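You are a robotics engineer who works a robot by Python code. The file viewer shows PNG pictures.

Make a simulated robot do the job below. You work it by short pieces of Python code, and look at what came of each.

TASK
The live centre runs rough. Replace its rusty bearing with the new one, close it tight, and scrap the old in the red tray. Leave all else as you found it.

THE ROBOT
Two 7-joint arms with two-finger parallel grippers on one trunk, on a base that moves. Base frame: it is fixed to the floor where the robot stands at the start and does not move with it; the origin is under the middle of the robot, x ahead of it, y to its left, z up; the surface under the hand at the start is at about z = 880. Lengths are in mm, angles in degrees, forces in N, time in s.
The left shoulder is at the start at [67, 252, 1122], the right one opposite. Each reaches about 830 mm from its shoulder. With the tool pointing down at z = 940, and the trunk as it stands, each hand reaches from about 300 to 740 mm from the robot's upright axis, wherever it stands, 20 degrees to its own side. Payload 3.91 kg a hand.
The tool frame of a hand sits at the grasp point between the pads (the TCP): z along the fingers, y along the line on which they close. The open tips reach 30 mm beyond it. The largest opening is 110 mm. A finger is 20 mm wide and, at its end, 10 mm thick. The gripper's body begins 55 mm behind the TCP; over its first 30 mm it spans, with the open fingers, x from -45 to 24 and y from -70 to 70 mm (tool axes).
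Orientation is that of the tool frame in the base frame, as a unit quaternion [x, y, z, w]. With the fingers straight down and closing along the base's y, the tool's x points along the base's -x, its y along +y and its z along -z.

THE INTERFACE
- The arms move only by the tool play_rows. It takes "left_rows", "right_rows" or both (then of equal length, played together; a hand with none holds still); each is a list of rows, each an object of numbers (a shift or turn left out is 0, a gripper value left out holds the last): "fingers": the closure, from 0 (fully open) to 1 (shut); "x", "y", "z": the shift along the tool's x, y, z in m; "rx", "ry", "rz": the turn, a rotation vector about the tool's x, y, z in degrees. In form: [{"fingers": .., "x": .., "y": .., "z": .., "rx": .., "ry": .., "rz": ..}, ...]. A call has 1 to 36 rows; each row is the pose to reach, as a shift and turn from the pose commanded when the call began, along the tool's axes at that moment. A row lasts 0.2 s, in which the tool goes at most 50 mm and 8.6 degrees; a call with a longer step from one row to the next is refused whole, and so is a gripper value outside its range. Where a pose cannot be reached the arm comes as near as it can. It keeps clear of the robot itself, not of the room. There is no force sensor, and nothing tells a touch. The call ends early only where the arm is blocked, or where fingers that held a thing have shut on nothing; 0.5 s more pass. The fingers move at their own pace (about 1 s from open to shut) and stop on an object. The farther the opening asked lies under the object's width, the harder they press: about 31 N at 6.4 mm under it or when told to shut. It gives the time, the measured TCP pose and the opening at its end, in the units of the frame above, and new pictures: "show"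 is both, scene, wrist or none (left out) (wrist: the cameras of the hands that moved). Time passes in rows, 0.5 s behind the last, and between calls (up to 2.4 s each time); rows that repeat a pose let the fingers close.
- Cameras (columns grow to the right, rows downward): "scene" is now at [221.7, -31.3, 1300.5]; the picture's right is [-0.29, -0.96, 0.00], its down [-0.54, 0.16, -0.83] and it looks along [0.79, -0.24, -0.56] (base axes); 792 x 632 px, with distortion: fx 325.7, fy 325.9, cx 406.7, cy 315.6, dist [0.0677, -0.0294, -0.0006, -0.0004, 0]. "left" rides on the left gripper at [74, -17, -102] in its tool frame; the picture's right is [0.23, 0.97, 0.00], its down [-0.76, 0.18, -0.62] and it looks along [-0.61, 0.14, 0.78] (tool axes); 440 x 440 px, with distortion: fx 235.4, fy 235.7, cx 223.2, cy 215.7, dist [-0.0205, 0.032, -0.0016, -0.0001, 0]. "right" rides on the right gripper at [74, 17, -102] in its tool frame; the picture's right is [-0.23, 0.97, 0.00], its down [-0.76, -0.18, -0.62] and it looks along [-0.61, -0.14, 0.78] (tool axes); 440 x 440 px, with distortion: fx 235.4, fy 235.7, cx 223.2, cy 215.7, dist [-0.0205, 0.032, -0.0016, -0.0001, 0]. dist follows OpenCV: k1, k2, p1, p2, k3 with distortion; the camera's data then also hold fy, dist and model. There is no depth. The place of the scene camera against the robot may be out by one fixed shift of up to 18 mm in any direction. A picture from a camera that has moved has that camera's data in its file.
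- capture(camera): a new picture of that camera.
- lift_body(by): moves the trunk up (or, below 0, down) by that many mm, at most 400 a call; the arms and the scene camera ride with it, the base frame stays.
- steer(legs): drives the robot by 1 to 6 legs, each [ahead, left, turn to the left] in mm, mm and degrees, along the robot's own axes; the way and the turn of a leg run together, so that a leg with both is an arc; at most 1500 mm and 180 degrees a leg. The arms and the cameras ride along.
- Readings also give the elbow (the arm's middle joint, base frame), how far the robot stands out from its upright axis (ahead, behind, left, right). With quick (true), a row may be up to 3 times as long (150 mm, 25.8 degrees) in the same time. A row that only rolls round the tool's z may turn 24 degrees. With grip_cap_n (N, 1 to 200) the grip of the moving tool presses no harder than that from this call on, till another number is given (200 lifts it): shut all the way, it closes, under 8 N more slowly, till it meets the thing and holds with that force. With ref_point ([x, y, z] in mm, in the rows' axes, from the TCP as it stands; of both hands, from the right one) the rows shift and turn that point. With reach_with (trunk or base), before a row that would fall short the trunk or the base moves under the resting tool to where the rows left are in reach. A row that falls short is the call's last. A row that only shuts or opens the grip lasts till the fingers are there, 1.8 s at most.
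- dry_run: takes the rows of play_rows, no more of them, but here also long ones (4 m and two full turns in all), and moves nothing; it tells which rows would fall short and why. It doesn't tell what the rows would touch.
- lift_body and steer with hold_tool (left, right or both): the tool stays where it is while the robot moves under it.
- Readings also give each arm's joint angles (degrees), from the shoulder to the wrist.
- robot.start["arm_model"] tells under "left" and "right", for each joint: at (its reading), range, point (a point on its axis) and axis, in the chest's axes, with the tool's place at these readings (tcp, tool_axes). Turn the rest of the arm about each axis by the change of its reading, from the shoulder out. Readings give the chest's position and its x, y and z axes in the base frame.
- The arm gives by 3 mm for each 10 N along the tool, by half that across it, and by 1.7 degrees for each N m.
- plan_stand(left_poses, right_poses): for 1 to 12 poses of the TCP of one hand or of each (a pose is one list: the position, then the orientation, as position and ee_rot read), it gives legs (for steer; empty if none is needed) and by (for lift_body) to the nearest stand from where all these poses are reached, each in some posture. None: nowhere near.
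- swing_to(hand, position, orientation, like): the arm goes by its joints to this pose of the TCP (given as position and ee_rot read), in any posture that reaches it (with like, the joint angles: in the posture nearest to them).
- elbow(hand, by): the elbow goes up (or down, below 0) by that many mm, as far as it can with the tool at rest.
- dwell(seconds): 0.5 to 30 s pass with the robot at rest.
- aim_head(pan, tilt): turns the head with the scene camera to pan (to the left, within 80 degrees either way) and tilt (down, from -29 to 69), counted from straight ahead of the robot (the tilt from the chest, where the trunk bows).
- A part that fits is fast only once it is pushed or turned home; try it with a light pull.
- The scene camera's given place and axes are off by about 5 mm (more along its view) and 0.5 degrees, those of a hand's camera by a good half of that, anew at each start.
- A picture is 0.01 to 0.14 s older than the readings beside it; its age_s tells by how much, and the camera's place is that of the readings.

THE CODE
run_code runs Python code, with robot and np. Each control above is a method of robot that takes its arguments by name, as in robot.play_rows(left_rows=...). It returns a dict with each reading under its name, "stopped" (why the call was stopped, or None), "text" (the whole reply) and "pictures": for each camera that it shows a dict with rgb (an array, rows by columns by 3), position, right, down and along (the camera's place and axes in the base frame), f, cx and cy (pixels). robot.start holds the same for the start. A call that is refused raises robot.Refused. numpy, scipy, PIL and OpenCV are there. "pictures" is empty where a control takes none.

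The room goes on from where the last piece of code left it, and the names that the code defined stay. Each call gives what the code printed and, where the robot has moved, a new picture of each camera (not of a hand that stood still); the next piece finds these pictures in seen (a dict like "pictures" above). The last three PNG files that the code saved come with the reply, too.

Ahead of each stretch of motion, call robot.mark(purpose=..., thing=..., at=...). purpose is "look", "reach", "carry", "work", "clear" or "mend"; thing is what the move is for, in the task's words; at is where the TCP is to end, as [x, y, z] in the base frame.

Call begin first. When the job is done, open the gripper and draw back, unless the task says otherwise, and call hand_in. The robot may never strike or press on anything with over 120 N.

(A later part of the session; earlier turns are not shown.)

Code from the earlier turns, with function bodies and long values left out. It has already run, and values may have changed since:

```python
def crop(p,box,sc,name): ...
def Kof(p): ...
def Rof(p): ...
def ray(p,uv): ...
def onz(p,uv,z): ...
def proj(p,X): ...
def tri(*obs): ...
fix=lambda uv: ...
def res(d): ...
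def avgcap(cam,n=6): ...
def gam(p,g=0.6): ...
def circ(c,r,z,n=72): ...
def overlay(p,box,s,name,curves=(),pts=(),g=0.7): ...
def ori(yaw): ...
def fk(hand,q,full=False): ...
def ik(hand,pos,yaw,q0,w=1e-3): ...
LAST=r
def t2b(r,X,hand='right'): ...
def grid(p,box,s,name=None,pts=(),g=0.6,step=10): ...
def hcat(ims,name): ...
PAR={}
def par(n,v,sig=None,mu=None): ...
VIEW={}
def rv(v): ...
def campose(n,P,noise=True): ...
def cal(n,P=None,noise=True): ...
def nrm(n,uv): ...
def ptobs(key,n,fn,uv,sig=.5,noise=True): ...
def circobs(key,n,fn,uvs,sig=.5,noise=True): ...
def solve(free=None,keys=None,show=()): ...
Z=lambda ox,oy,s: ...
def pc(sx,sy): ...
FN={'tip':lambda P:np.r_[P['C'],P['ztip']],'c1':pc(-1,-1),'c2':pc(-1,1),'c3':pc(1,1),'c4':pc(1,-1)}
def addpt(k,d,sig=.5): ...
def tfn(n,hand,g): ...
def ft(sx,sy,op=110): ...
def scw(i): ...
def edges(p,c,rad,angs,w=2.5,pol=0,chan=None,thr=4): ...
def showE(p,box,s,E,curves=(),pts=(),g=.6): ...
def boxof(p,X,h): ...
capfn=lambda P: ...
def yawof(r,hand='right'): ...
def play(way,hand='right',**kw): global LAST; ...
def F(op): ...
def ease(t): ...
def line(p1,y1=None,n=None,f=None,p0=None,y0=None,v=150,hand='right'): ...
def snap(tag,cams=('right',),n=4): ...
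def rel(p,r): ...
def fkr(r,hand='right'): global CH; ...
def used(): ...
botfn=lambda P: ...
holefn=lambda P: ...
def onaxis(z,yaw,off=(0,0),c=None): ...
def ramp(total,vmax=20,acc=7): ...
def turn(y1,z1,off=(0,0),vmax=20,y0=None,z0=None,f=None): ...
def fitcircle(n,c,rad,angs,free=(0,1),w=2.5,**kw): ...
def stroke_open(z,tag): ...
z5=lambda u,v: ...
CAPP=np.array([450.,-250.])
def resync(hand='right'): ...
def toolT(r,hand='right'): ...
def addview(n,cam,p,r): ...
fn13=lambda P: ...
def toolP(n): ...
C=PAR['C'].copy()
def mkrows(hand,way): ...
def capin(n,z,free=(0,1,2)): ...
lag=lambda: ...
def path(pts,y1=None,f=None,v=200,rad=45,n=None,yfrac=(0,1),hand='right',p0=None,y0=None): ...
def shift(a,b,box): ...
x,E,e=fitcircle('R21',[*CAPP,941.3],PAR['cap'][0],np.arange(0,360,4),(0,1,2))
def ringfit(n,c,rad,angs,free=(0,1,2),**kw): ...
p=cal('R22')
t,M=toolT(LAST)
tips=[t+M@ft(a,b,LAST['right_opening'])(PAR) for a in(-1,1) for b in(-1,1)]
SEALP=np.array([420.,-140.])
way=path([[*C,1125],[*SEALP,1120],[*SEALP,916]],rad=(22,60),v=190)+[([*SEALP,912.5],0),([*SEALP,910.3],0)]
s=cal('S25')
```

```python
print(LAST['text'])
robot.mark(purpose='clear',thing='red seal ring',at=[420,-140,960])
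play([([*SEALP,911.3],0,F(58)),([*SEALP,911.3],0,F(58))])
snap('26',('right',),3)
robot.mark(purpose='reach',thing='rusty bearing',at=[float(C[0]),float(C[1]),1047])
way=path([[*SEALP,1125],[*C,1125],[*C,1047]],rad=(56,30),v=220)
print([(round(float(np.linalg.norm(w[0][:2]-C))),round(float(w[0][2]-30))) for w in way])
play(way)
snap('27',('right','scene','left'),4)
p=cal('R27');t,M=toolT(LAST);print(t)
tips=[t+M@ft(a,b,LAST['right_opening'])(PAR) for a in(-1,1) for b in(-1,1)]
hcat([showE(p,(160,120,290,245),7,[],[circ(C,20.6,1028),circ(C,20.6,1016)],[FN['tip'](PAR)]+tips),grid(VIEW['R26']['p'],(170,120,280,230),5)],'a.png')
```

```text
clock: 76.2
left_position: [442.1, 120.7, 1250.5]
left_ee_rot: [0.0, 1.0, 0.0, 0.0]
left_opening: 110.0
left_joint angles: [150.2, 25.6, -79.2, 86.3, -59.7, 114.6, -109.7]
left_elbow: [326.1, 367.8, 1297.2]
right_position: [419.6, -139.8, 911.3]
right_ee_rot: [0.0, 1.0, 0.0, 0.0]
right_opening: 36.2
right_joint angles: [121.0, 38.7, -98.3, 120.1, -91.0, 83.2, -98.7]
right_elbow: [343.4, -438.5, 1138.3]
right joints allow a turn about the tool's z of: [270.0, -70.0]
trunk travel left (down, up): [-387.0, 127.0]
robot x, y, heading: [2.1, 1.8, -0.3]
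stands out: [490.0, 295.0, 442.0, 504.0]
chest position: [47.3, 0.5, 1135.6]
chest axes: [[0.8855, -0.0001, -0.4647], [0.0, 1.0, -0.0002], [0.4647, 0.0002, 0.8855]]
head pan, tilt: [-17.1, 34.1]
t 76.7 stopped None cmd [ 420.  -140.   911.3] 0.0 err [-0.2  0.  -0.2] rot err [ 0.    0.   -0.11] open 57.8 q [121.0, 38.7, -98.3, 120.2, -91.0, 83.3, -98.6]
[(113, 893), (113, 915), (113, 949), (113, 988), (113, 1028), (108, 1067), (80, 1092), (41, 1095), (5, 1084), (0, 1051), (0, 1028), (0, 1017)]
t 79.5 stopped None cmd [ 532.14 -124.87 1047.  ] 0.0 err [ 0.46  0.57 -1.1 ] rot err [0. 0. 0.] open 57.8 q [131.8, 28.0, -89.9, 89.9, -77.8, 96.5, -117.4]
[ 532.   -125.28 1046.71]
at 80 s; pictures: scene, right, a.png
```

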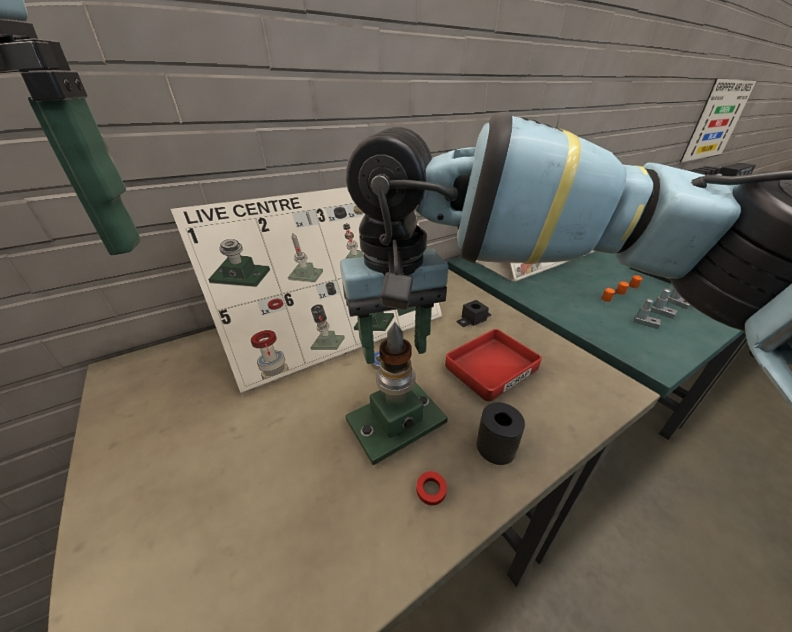

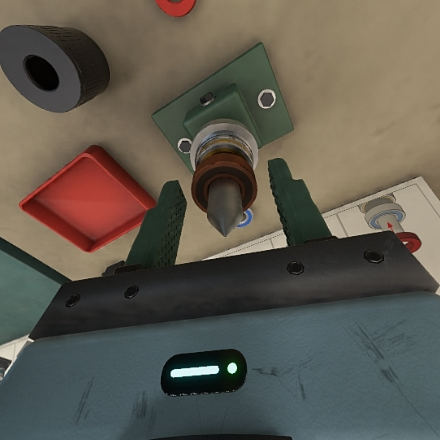

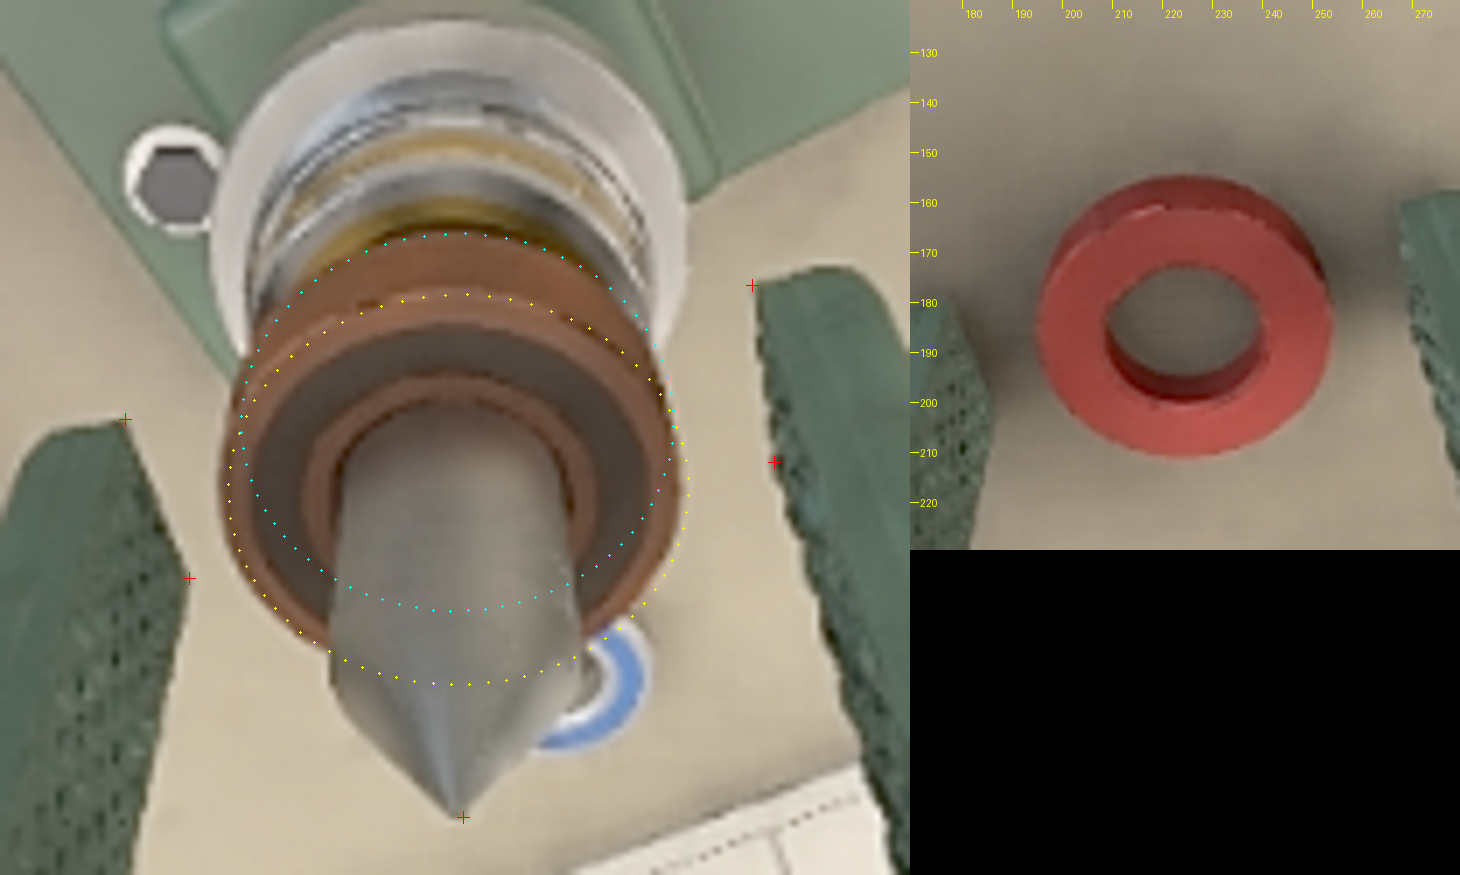

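```python
play([([*C,1047.],0,F(50)),([*C,1047.],0,1.)]);print(toolT(LAST)[0])
snap('28',('right',),3)
robot.mark(purpose='carry',thing='rusty bearing',at=[595,-325,915])
play(line([*C,1054],n=3));print('lag',lag())
snap('29',('right','scene'),3)
hcat([grid(VIEW['S29']['p'],(360,310,430,400),7)]+[grid(VIEW[n]['p'],(170,120,280,245),5) for n in('R28','R29')],'a.png')
hcat([grid(VIEW['R27']['p'],(10,135,170,265),5),grid(VIEW['S27']['p'],(435,320,550,410),7)],'b.png')
```

```text
t 80.8 stopped None cmd [ 532.14 -124.87 1047.  ] 0.0 err [ 0.36  0.57 -1.1 ] rot err [ 0.   -0.11  0.  ] open 39.7 q [131.8, 28.0, -89.9, 89.9, -77.8, 96.5, -117.3]
[ 532.72 -124.99 1046.48]
t 81.9 stopped None cmd [ 532.14 -124.87 1054.  ] 0.0 err [-0.04 -0.73 -1.9 ] rot err [0. 0. 0.] open 39.7 q [132.4, 27.9, -89.5, 89.5, -77.4, 97.2, -117.5]
lag 0.6803418379415689
at 82 s; pictures: scene, right, a.png, b.png
```

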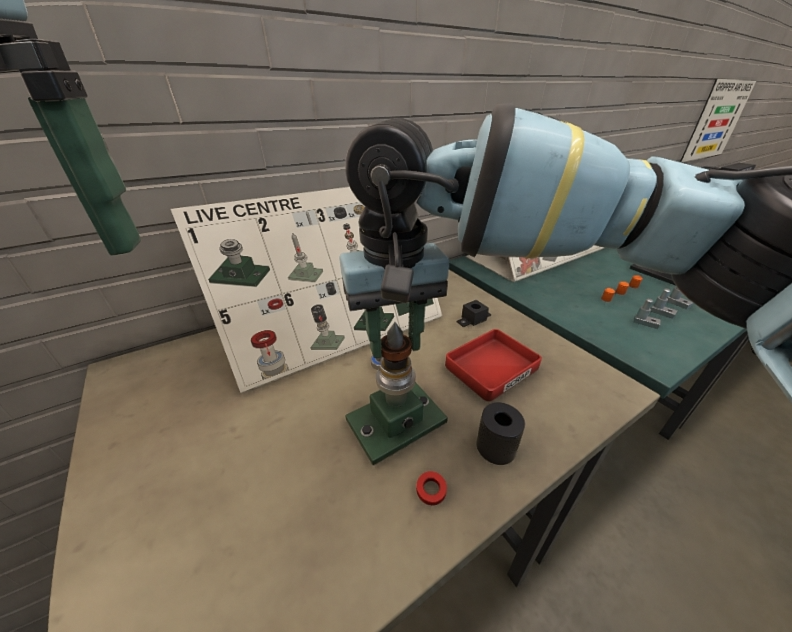

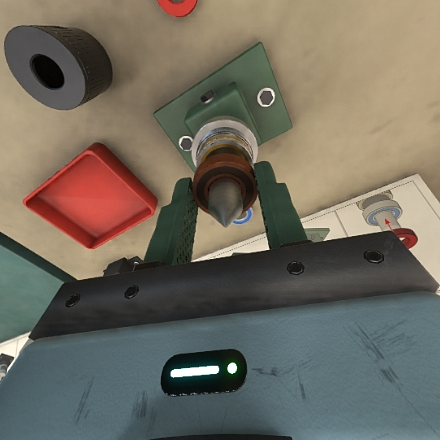

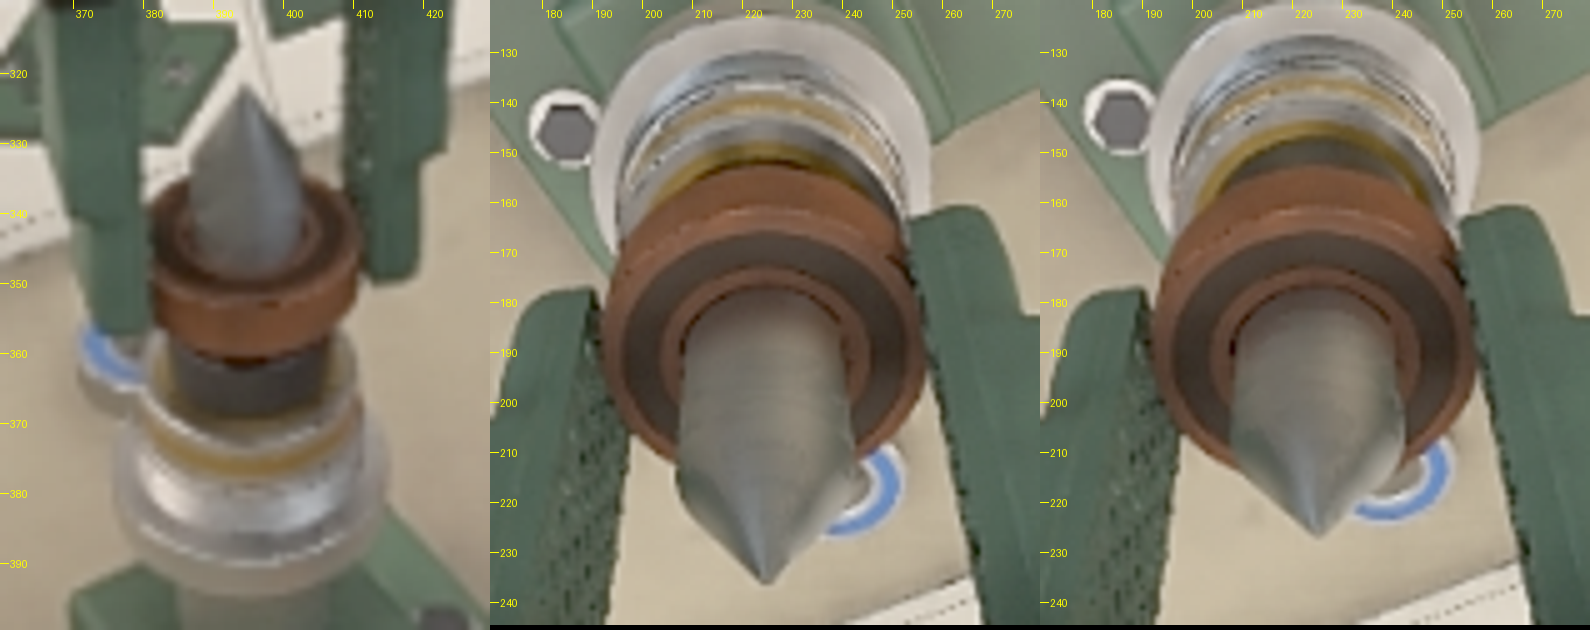

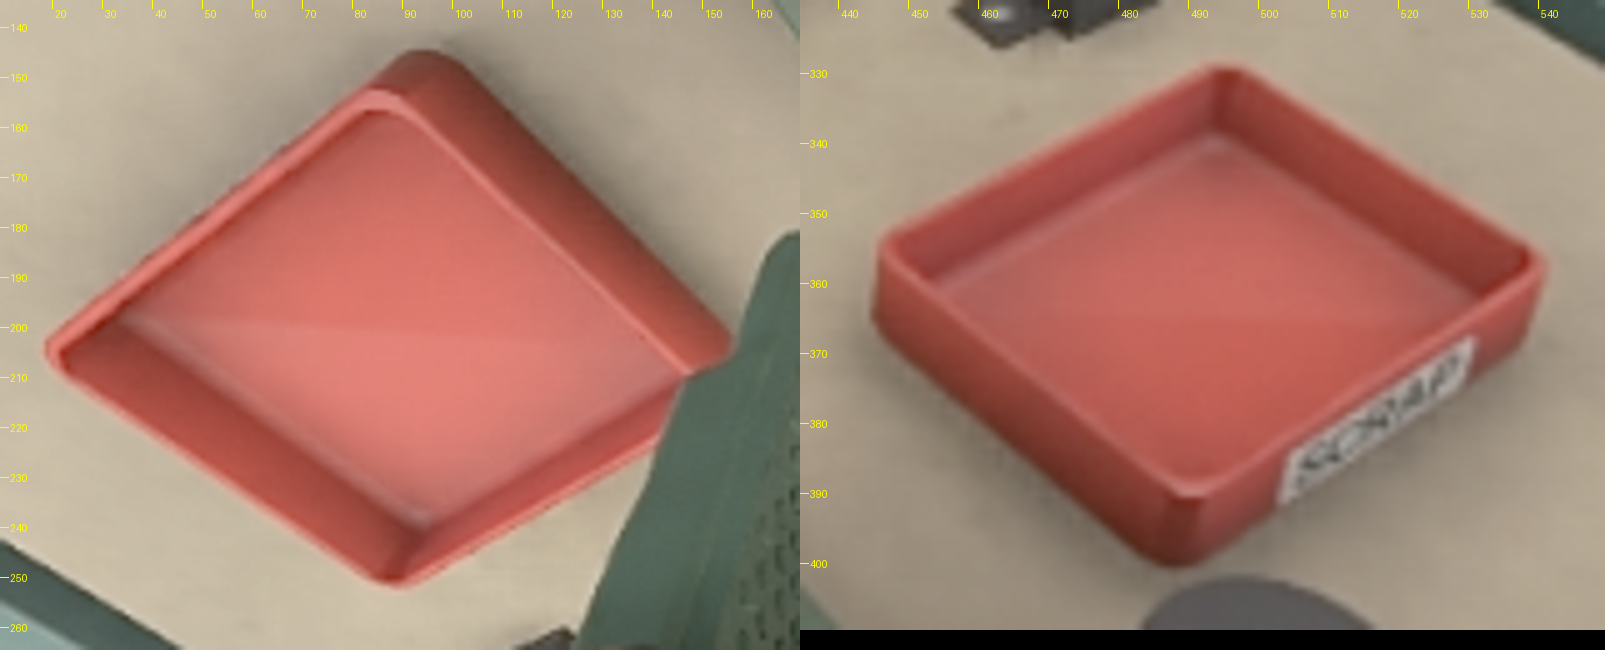

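```python
za,zb=Z(10,135,5),(lambda u,v:Z(435,320,7)(u-800,v));p,s=cal('R27'),cal('S27')
T=[tri((p,za(*a)),(s,zb(*b))) for a,b in [((378,98),(1190,490)),((50,352),(1542,262)),((395,588),(1226,65)),((425,525),(1215,140))]]
print(T)
TR=(T[0][0]+T[2][0])[:2]/2;print(TR)
assert np.linalg.norm(TR-[595,-325])<12
way=path([[*C,1122],[*TR,1105],[*TR,921]],y1=16,yfrac=(.2,.8),rad=(22,85),v=200)+[([*TR,916.5],16),([*TR,913],16)]
print([(round(float(np.linalg.norm(w[0][:2]-C))),round(float(w[0][2]-31))) for w in way])
way=line([*C,1075],n=3)[:2]+path([[*C,1122],[*TR,1105],[*TR,921]],p0=[*C,1069.5],y1=16,yfrac=(.2,.8),rad=(22,85),v=200)+[([*TR,916.5],16),([*TR,913],16)]
d=robot.dry_run(right_rows=mkrows('right',way))['text'];print(d);assert d.startswith('every')
play(way);print('lag',lag())
snap('30',('right','scene','left'),3);print(toolT(LAST)[0])
s=cal('S30')
hcat([grid(s,boxof(s,[*TR,890],45),7),grid(VIEW['R30']['p'],(170,120,280,230),5),grid(s,(365,315,425,400),6)],'a.png')
```

```text
[(array([ 523.27, -277.12,  911.97]), [0.4, 0.4]), (array([ 565.92, -398.61,  911.85]), [0.9, 0.9]), (array([ 664.81, -366.89,  909.91]), [0.2, 0.2]), (array([ 661.86, -366.23,  885.44]), [0.1, 0.1])]
[ 594.04 -322.01]
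[(0, 1034), (0, 1055), (5, 1085), (41, 1088), (78, 1085), (114, 1082), (151, 1075), (182, 1057), (201, 1026), (207, 990), (207, 953), (207, 922), (207, 901), (207, 890), (207, 886), (207, 882)]
every row is in reach
t 85.5 stopped None cmd [ 594.04 -322.01  913.  ] 16.0 err [ 0.96 -0.99  1.7 ] rot err [ 0.24 -0.08 -0.13] open 39.7 q [118.6, 45.1, -94.8, 78.7, -88.6, 85.8, -162.3]
lag -1.7828898929063826
[ 594.3  -322.46  914.94]
at 86 s; pictures: scene, right, a.png
```

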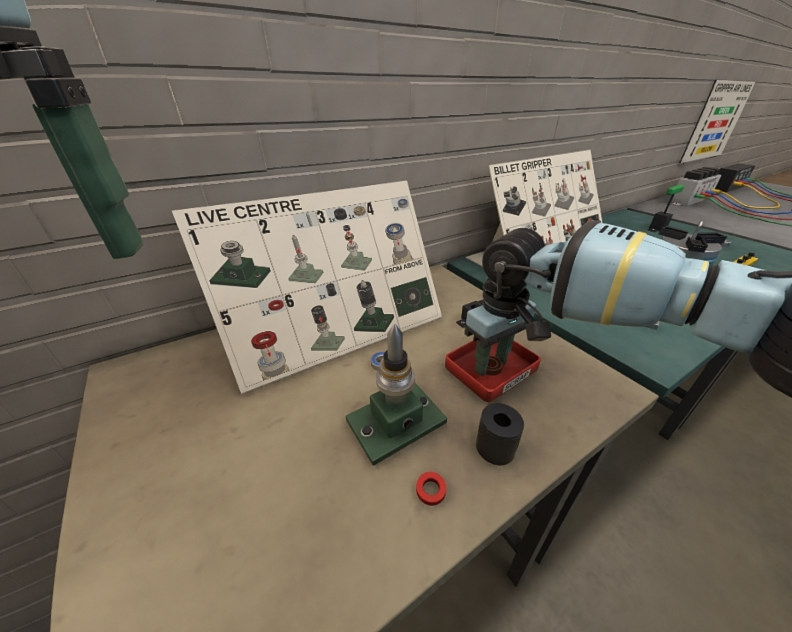

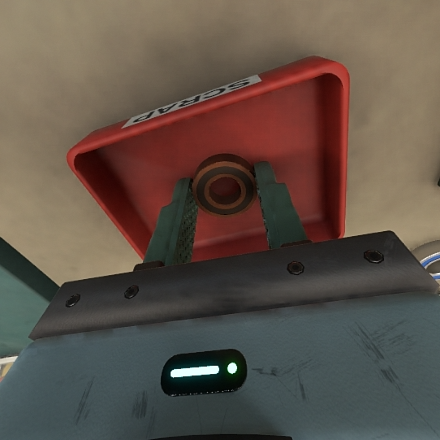

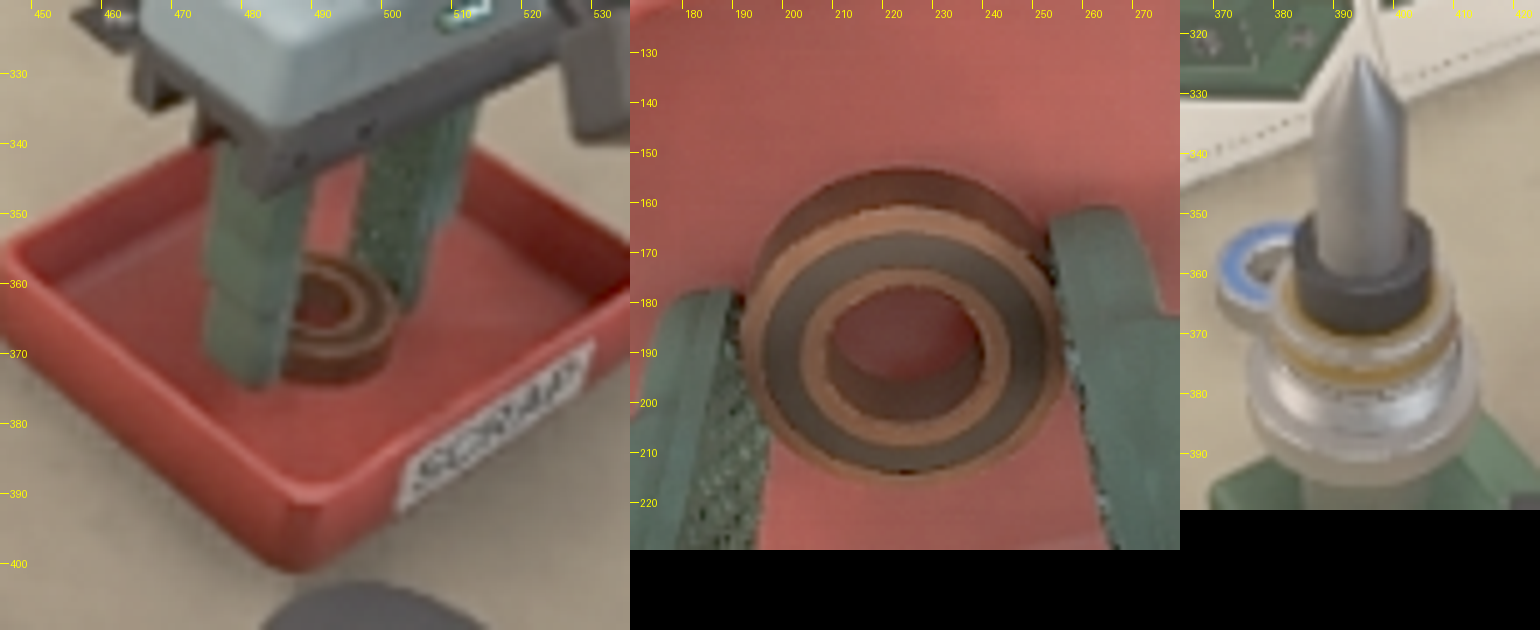

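```python
Pc=np.array([PAR[k] for k in('cbl','cbr','ring5','icon5','fin')]);nc=np.linalg.svd(Pc-Pc.mean(0))[2][2];nc*=-np.sign(nc[0]);print('card normal',nc,'dist of bearing top',(PAR['brg']-Pc.mean(0))@nc)
def ring3(c,a,r):
    a=a/np.linalg.norm(a);u=np.cross(a,[0,0,1.]);u/=np.linalg.norm(u);v=np.cross(a,u);t=np.linspace(0,2*np.pi,60)[:,None];return c+r*(np.cos(t)*u+np.sin(t)*v)
ims=[]
for n,box in(('S27',(330,90,720,330)),('S2',(330,90,720,330))):
    r=VIEW[n]['r'];pos,Rt,pts=fk('right',r['right_joint angles'],True);a=pts[4]-pts[5];a/=np.linalg.norm(a)
    t,M=toolT(r)
    ims.append(overlay(cal(n),box,2,None,[ring3(pts[5]+a*d,a,60) for d in(90,130,180)]+[np.array([t+M@np.array([x,x*.23,z]) for x in(74,95,115) for z in(-90,-102,-120,-140)])]))
hcat(ims,'a.png')
B=PAR['brg'].copy();YB=-35
for q3 in(-85,-95,-105,-115,-125):
    q,e=ik('right',np.array([B[0],B[1],911.]),YB,np.array([125+(q3+113)*-.5,10,q3,47,-70-(q3+113)*.8,79,-110]));pos,Rt,pts=fk('right',q,True);a=pts[4]-pts[5];a/=np.linalg.norm(a)
    ds=[]
    for X,rr in((np.r_[C,1068.5],0),(np.r_[C,1050],10.3)):
        v=X-pts[5];ds.append((round(float(np.linalg.norm(v-(v@a)*a)-rr)),round(float(v@a))))
    print(q.round(0),pts[3].round(0),ds)
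M=ori(YB).as_matrix();t=np.r_[B[:2],911]
print('body corners to card',[round(float((t+M@np.array(c)-Pc.mean(0))@nc)) for c in[(-45,70,-55),(-45,-70,-55),(24,70,-55),(-10,42,30)]],'camera to axis',np.linalg.norm((t+M@np.array([95,22,-115]))[:2]-C))
```

```text
card normal [-0.84 -0.23  0.49] dist of bearing top 54.730165444989936
[ 115.   12.  -88.   47.  -93.   89. -109.] [ 398. -289. 1107.] [(91, 102), (89, 102)]
[ 119.   11.  -97.   47.  -85.   85. -109.] [ 399. -288. 1123.] [(94, 100), (93, 98)]
[ 122.   11. -106.   47.  -77.   82. -110.] [ 399. -285. 1138.] [(96, 98), (96, 95)]
[ 125.   10. -115.   47.  -68.   78. -111.] [ 398. -280. 1153.] [(97, 96), (98, 93)]
[ 128.    8. -123.   47.  -60.   75. -113.] [ 397. -273. 1166.] [(98, 95), (100, 91)]
body corners to card [19, 113, 57, 16] camera to axis 92.86803849641191
at 86 s; pictures: a.png
```

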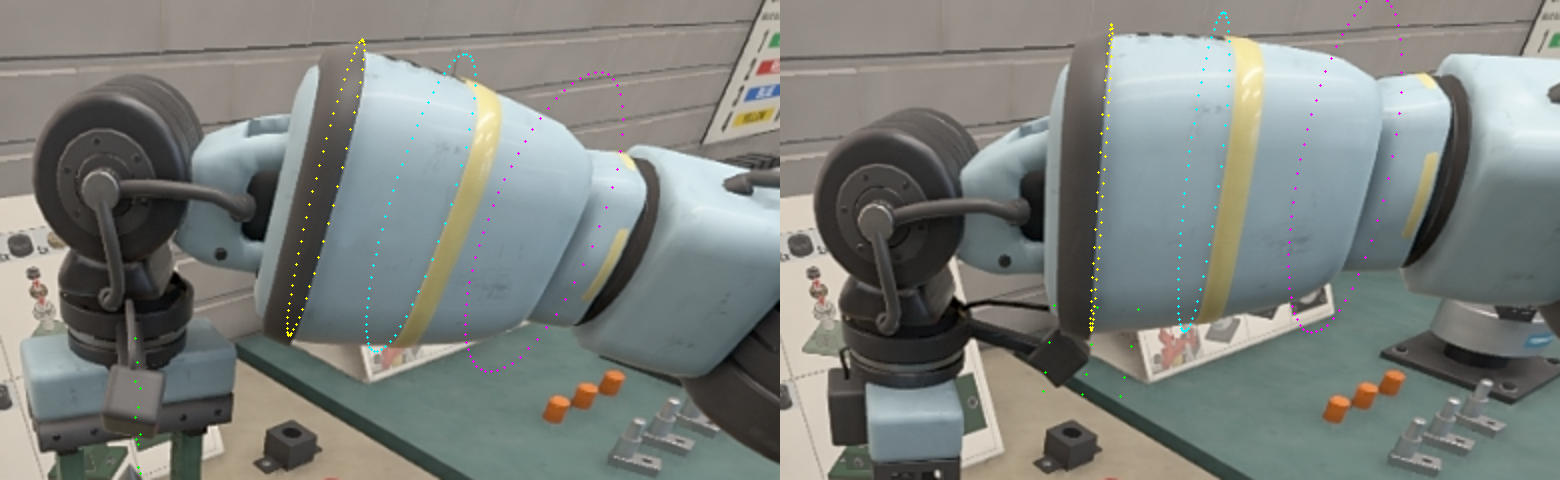

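```python
robot.mark(purpose='clear',thing='rusty bearing',at=[float(TR[0]),float(TR[1]),975])
play([([*TR,914.7],16,F(58)),([*TR,914.7],16,F(58))])
YB=-25;BP=np.array([664.9,-133.6])
robot.mark(purpose='reach',thing='new bearing',at=[float(BP[0]),float(BP[1]),911.5])
way=path([[*TR,990],[*BP,990],[*BP,911.5]],y1=YB,yfrac=(.1,.85),rad=(45,50),v=190)
d=robot.dry_run(right_rows=mkrows('right',way))['text'];print(d,len(way));assert d.startswith('every')
play(way)
snap('31',('right','scene','left'),4)
x1,E1=ringfit('R31',[*BP,891.8],PAR['blue'][1],np.arange(0,360,6),(0,1),pol=-1,chan=(-1,0,1))
x2,E2=ringfit('R31',[*BP,891.8],PAR['blue'][0],np.arange(0,360,6),(0,1),pol=1,chan=(-1,0,1))
hcat([showE(cal('R31'),(160,120,290,245),6,np.r_[E1,E2]),grid(VIEW['R27']['p'],(160,120,290,245),6)],'a.png')
```

```text
t 86.0 stopped None cmd [ 594.04 -322.01  914.7 ] 16.0 err [ 0.66 -0.29 -0.5 ] rot err [ 0.11  0.02 -0.13] open 58.1 q [118.6, 45.1, -94.8, 78.8, -88.6, 85.8, -162.3]
every row is in reach 11
t 88.7 stopped None cmd [ 664.9 -133.6  911.5] -25.0 err [-1.1 -0.3 -0.6] rot err [ 0.22 -0.05 -0.07] open 58.1 q [116.8, 11.8, -92.8, 47.8, -88.6, 86.9, -119.0]
R31 [ 664.64 -133.76  891.8    17.9 ] 60 0.07 in tool [-0.57  0.67 19.8 ] rel base [  0.82   0.44 -19.8 ] tool [ 663.82 -134.2   911.6 ]
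R31 [ 664.71 -133.82  891.8    13.21] 60 0.07 in tool [-0.66  0.64 19.8 ] rel base [  0.89   0.37 -19.8 ] tool [ 663.82 -134.2   911.6 ]
at 89 s; pictures: scene, right, a.png
```

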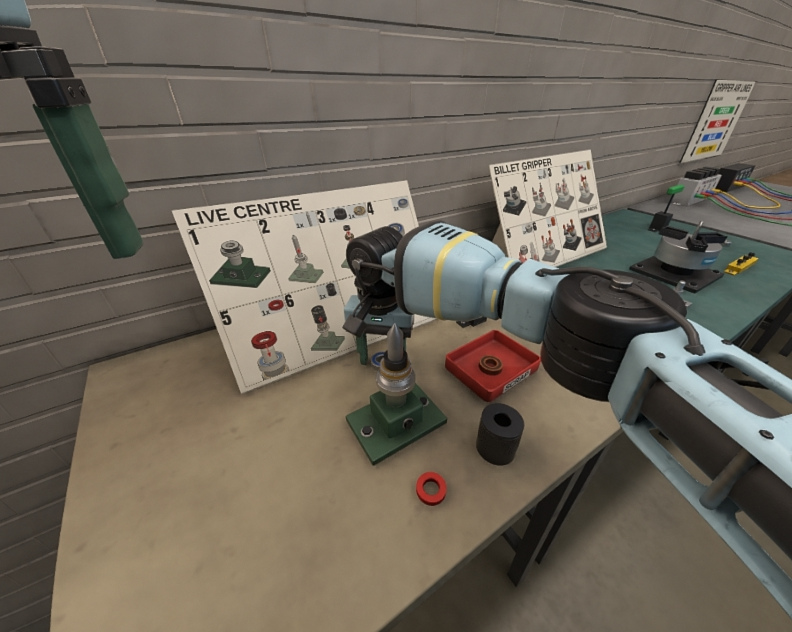

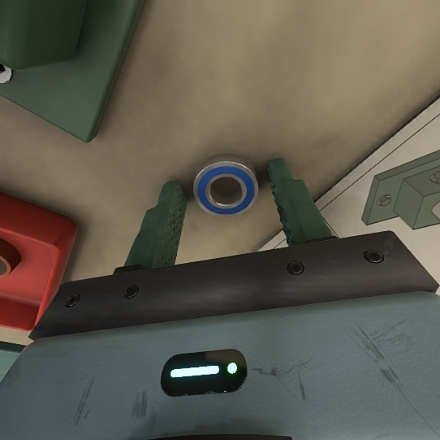

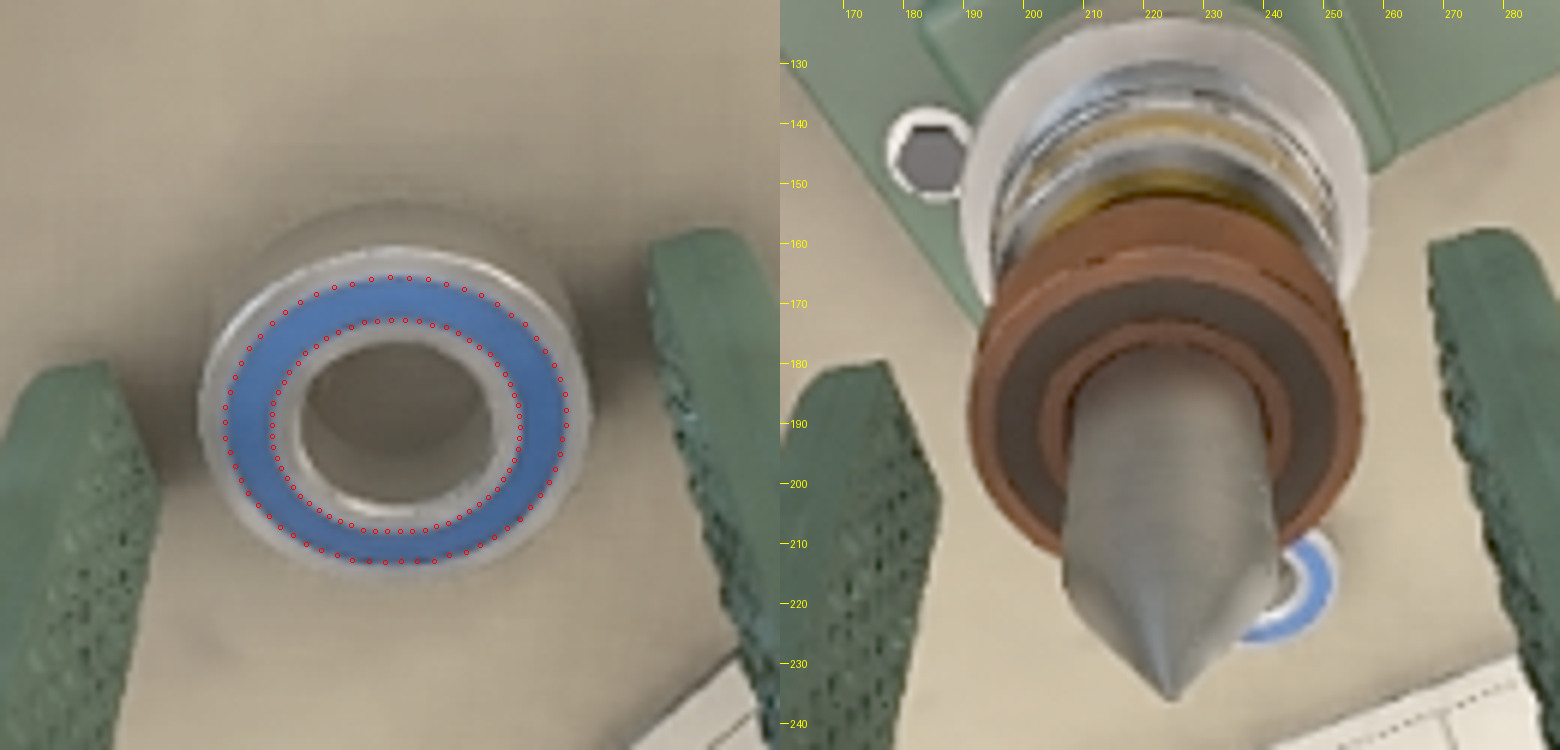

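```python
BP2=BP+[.27,.55]
play([([*BP2,911.5],YB,F(50)),([*BP2,911.5],YB,1.)])
assert 37<LAST['right_opening']<43
robot.mark(purpose='carry',thing='new bearing',at=[float(C[0]),float(C[1]),1047])
way=path([[*BP2,1125],[*C,1125],[*C,1092]],y1=0,yfrac=(.4,.9),rad=(60,20),v=200)
print([(round(float(np.linalg.norm(w[0][:2]-C))),round(float(w[0][2]-31)),round(w[1])) for w in way])
d=robot.dry_run(right_rows=mkrows('right',way))['text'];print(d,len(way))
if not d.startswith('every'):
    way=path([[*BP2,1000],[620,-131,1125],[*C,1125],[*C,1092]],y1=0,yfrac=(.4,.9),rad=(50,40,20),v=200)
    d=robot.dry_run(right_rows=mkrows('right',way))['text'];print(d,len(way))
assert d.startswith('every')
play(way)
snap('32',('right','scene','left'),4)
t,M=toolT(LAST)
x1,E1=ringfit('R32',t-[0,0,19.5],PAR['blue'][1],np.arange(0,360,6),(0,1,2),pol=-1,chan=(-1,0,1))
x2,E2=ringfit('R32',t-[0,0,19.5],PAR['blue'][0],np.arange(0,360,6),(0,1),pol=1,chan=(-1,0,1))
hcat([showE(cal('R32'),(180,120,270,225),9,[],[],[FN['tip'](PAR),np.r_[x2[:2],PAR['ztip']]]),grid(VIEW['S32']['p'],(360,300,430,400),8)],'a.png')
```

```text
t 89.9 stopped None cmd [ 665.17 -133.05  911.5 ] -25.0 err [ 0.43 -1.45  0.5 ] rot err [ 0.22 -0.05 -0.07] open 40.9 q [116.7, 11.4, -92.8, 47.1, -88.6, 86.9, -119.3]
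[(133, 891, -25), (133, 912, -25), (133, 944, -25), (133, 981, -25), (133, 1018, -25), (131, 1055, -20), (111, 1085, -15), (75, 1094, -9), (38, 1094, -4), (7, 1091, 0), (0, 1072, 0), (0, 1061, 0)]
every row is in reach 12
t 92.8 stopped None cmd [ 532.14 -124.87 1092.  ] 0.0 err [-1.04 -0.23 -1.1 ] rot err [ 0.    0.   -0.23] open 40.9 q [137.0, 26.7, -90.3, 86.4, -73.3, 99.2, -118.8]
R32 [ 532.3  -124.61 1071.63   17.9 ] 60 0.06 in tool [-0.53  0.14 19.75] rel base [  0.52   0.15 -19.75] tool [ 531.78 -124.77 1091.39]
R32 [ 532.17 -124.59 1071.89   13.21] 60 0.06 in tool [-0.41  0.16 19.5 ] rel base [  0.4    0.17 -19.5 ] tool [ 531.78 -124.77 1091.39]
at 93 s; pictures: scene, right, a.png
```

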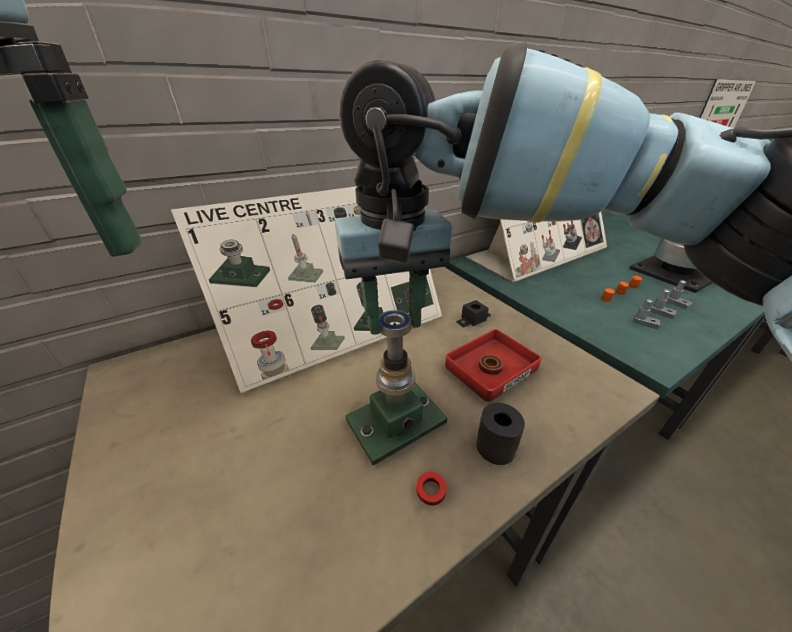

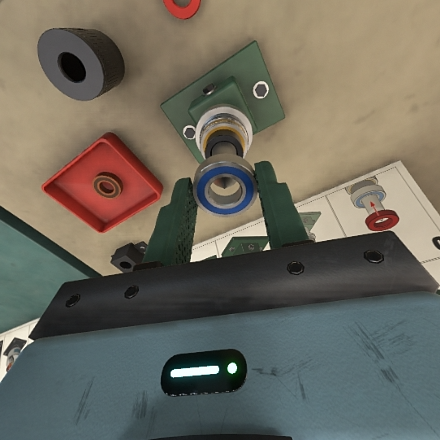

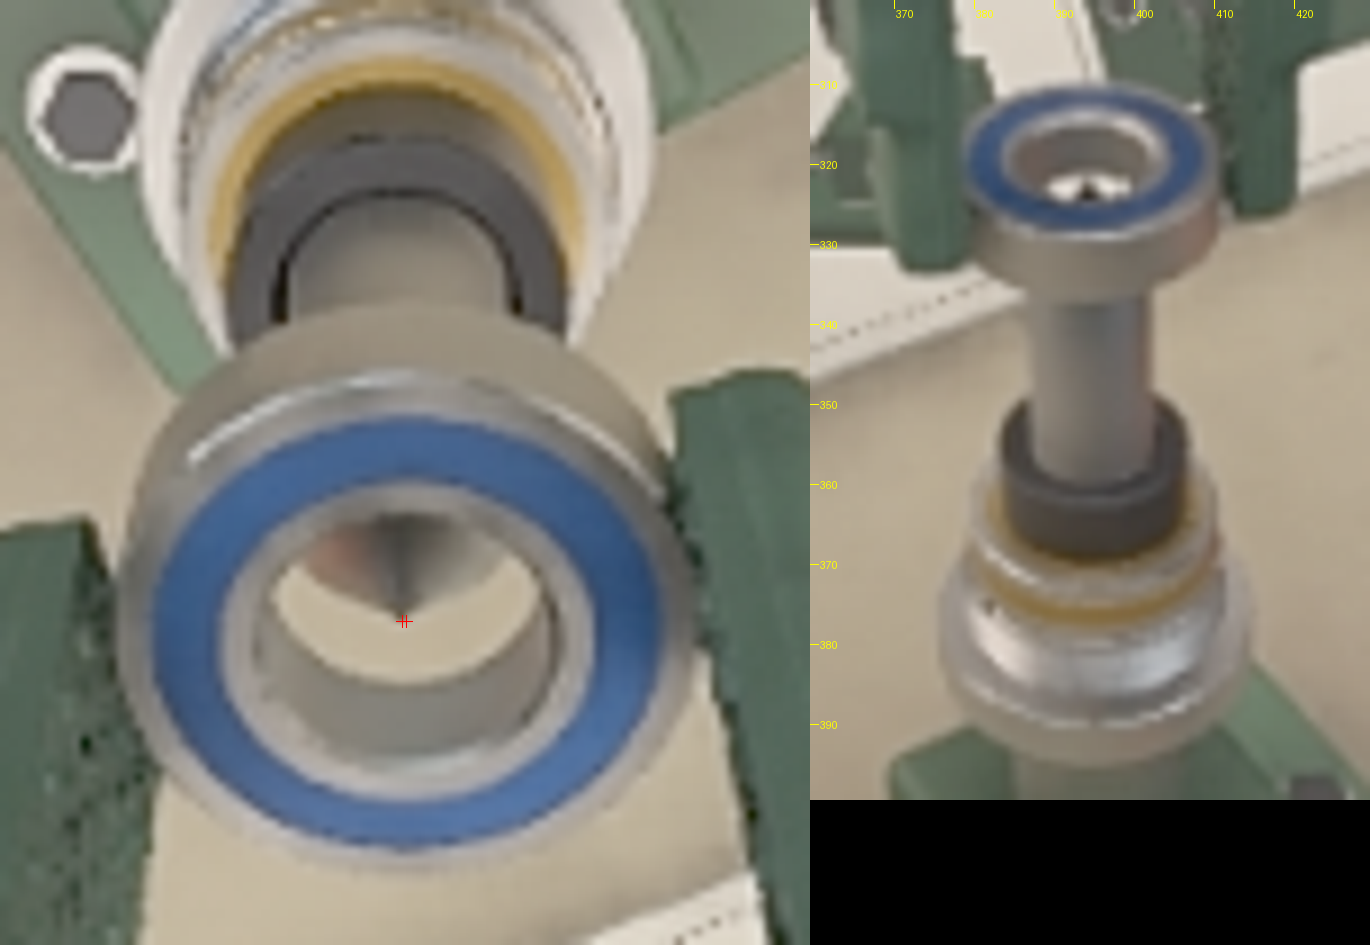

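```python
CB=C+[-.1,-.2]
play(line([*CB,1074],n=4));print('lag',lag())
if lag()>-2:
    robot.mark(purpose='work',thing='new bearing (press home)',at=[float(C[0]),float(C[1]),1047])
    play(line([*CB,1048],n=5)+[([*CB,1045],0),([*CB,1042.5],0)]);print('lag',lag())
snap('33',('right','scene','left'),4);print(toolT(LAST)[0])
x1,E1=ringfit('R33',toolT(LAST)[0]-[0,0,19.5],PAR['blue'][1],np.arange(50,290,6),(0,1,2),pol=-1,chan=(-1,0,1))
hcat([grid(VIEW['S33']['p'],(360,310,430,400),7)]+[grid(VIEW[n]['p'],(170,120,280,245),5) for n in('R28','R33')],'a.png')
```

```text
t 94.0 stopped None cmd [ 532.04 -125.07 1074.  ] 0.0 err [-1.14 -0.43  0.1 ] rot err [ 0.    0.11 -0.23] open 40.9 q [135.4, 27.3, -90.8, 87.9, -74.6, 97.7, -118.2]
lag -0.12169776015321077
t 95.5 stopped None cmd [ 532.04 -125.07 1042.5 ] 0.0 err [-0.74  0.27  4.4 ] rot err [ 0.23  0.   -0.23] open 40.9 q [132.9, 28.0, -91.6, 89.9, -76.7, 95.2, -117.5]
lag -4.783317405538128
[ 531.67 -124.42 1047.37]
R33 [ 532.09 -124.16 1027.92   17.9 ] 40 0.06 in tool [-0.39  0.18 19.45] rel base [  0.41   0.26 -19.45] tool [ 531.67 -124.42 1047.37]
at 96 s; pictures: scene, right, a.png
```

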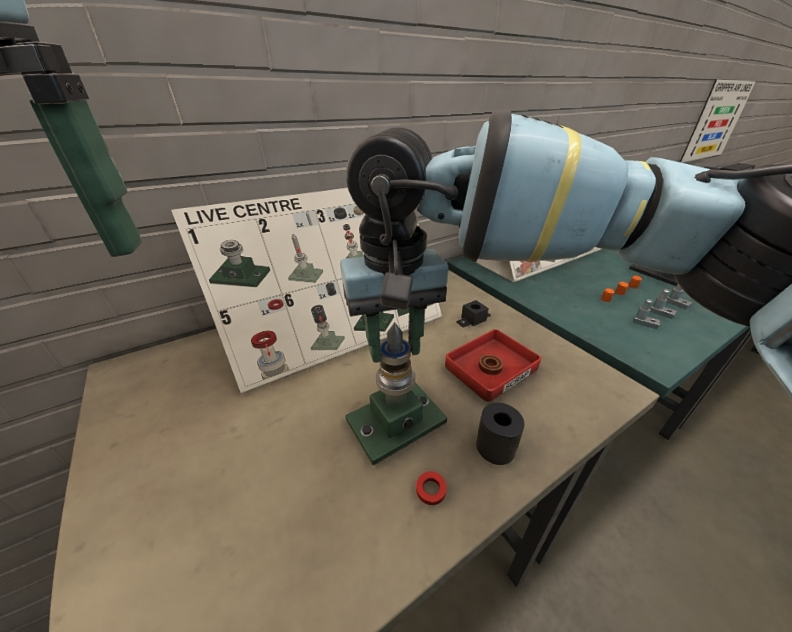

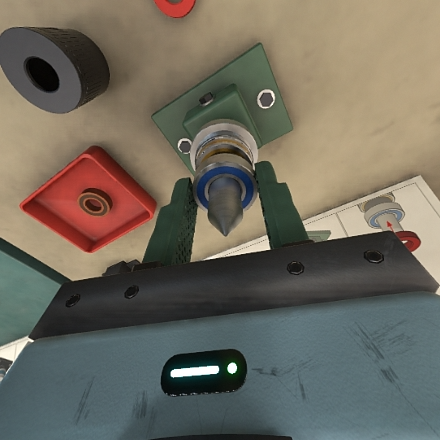

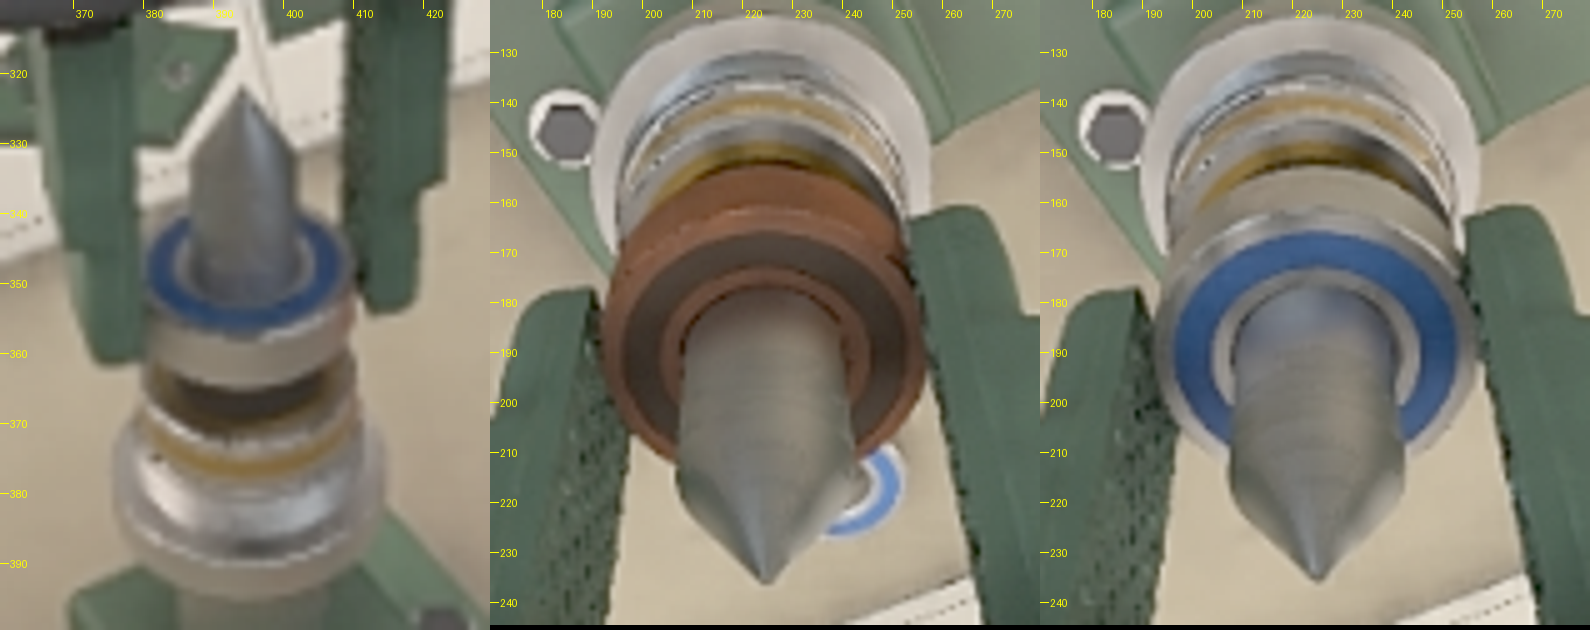

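```python
robot.mark(purpose='clear',thing='new bearing',at=[float(C[0]),float(C[1]),1120])
play([([*CB,1046.5],0),([*CB,1046.5],0,F(58))])
robot.mark(purpose='reach',thing='red seal ring',at=[420,-140,911.5])
way=path([[*C,1125],[*SEALP,1120],[*SEALP,911.5]],rad=(25,60),v=210)
play(way)
snap('34',('right','scene','left'),4)
for n in('R26','R34'): x1,E1=ringfit(n,[*SEALP,887.8],18.8,np.arange(-100,100,6),(0,1,3),pol=-1,chan=(1,-1,0))
hcat([grid(VIEW['S34']['p'],(360,310,430,400),6)]+[grid(VIEW[n]['p'],(170,120,280,230),5) for n in('R26','R34')],'a.png')
```

```text
t 96.2 stopped None cmd [ 532.04 -125.07 1046.5 ] 0.0 err [-0.04  0.27  0.2 ] rot err [ 0.23  0.   -0.23] open 57.9 q [132.8, 28.1, -91.6, 90.0, -76.8, 95.2, -117.4]
t 99.2 stopped None cmd [ 420.  -140.   911.5] 0.0 err [-0.5 -0.5 -0.1] rot err [ 0.23 -0.11 -0.23] open 57.9 q [124.2, 38.6, -100.5, 120.6, -89.3, 81.6, -98.3]
R26 [ 419.37 -139.48  887.8    18.92] 34 0.06 in tool [ 0.28  0.22 23.18] rel base [ -0.27   0.22 -23.18] tool [ 419.64 -139.7   910.98]
R34 [ 419.57 -139.37  887.8    18.86] 34 0.07 in tool [-0.19 -0.35 23.86] rel base [  0.21  -0.26 -23.86] tool [ 419.36 -139.11  911.66]
at 99 s; pictures: scene, right, a.png
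```

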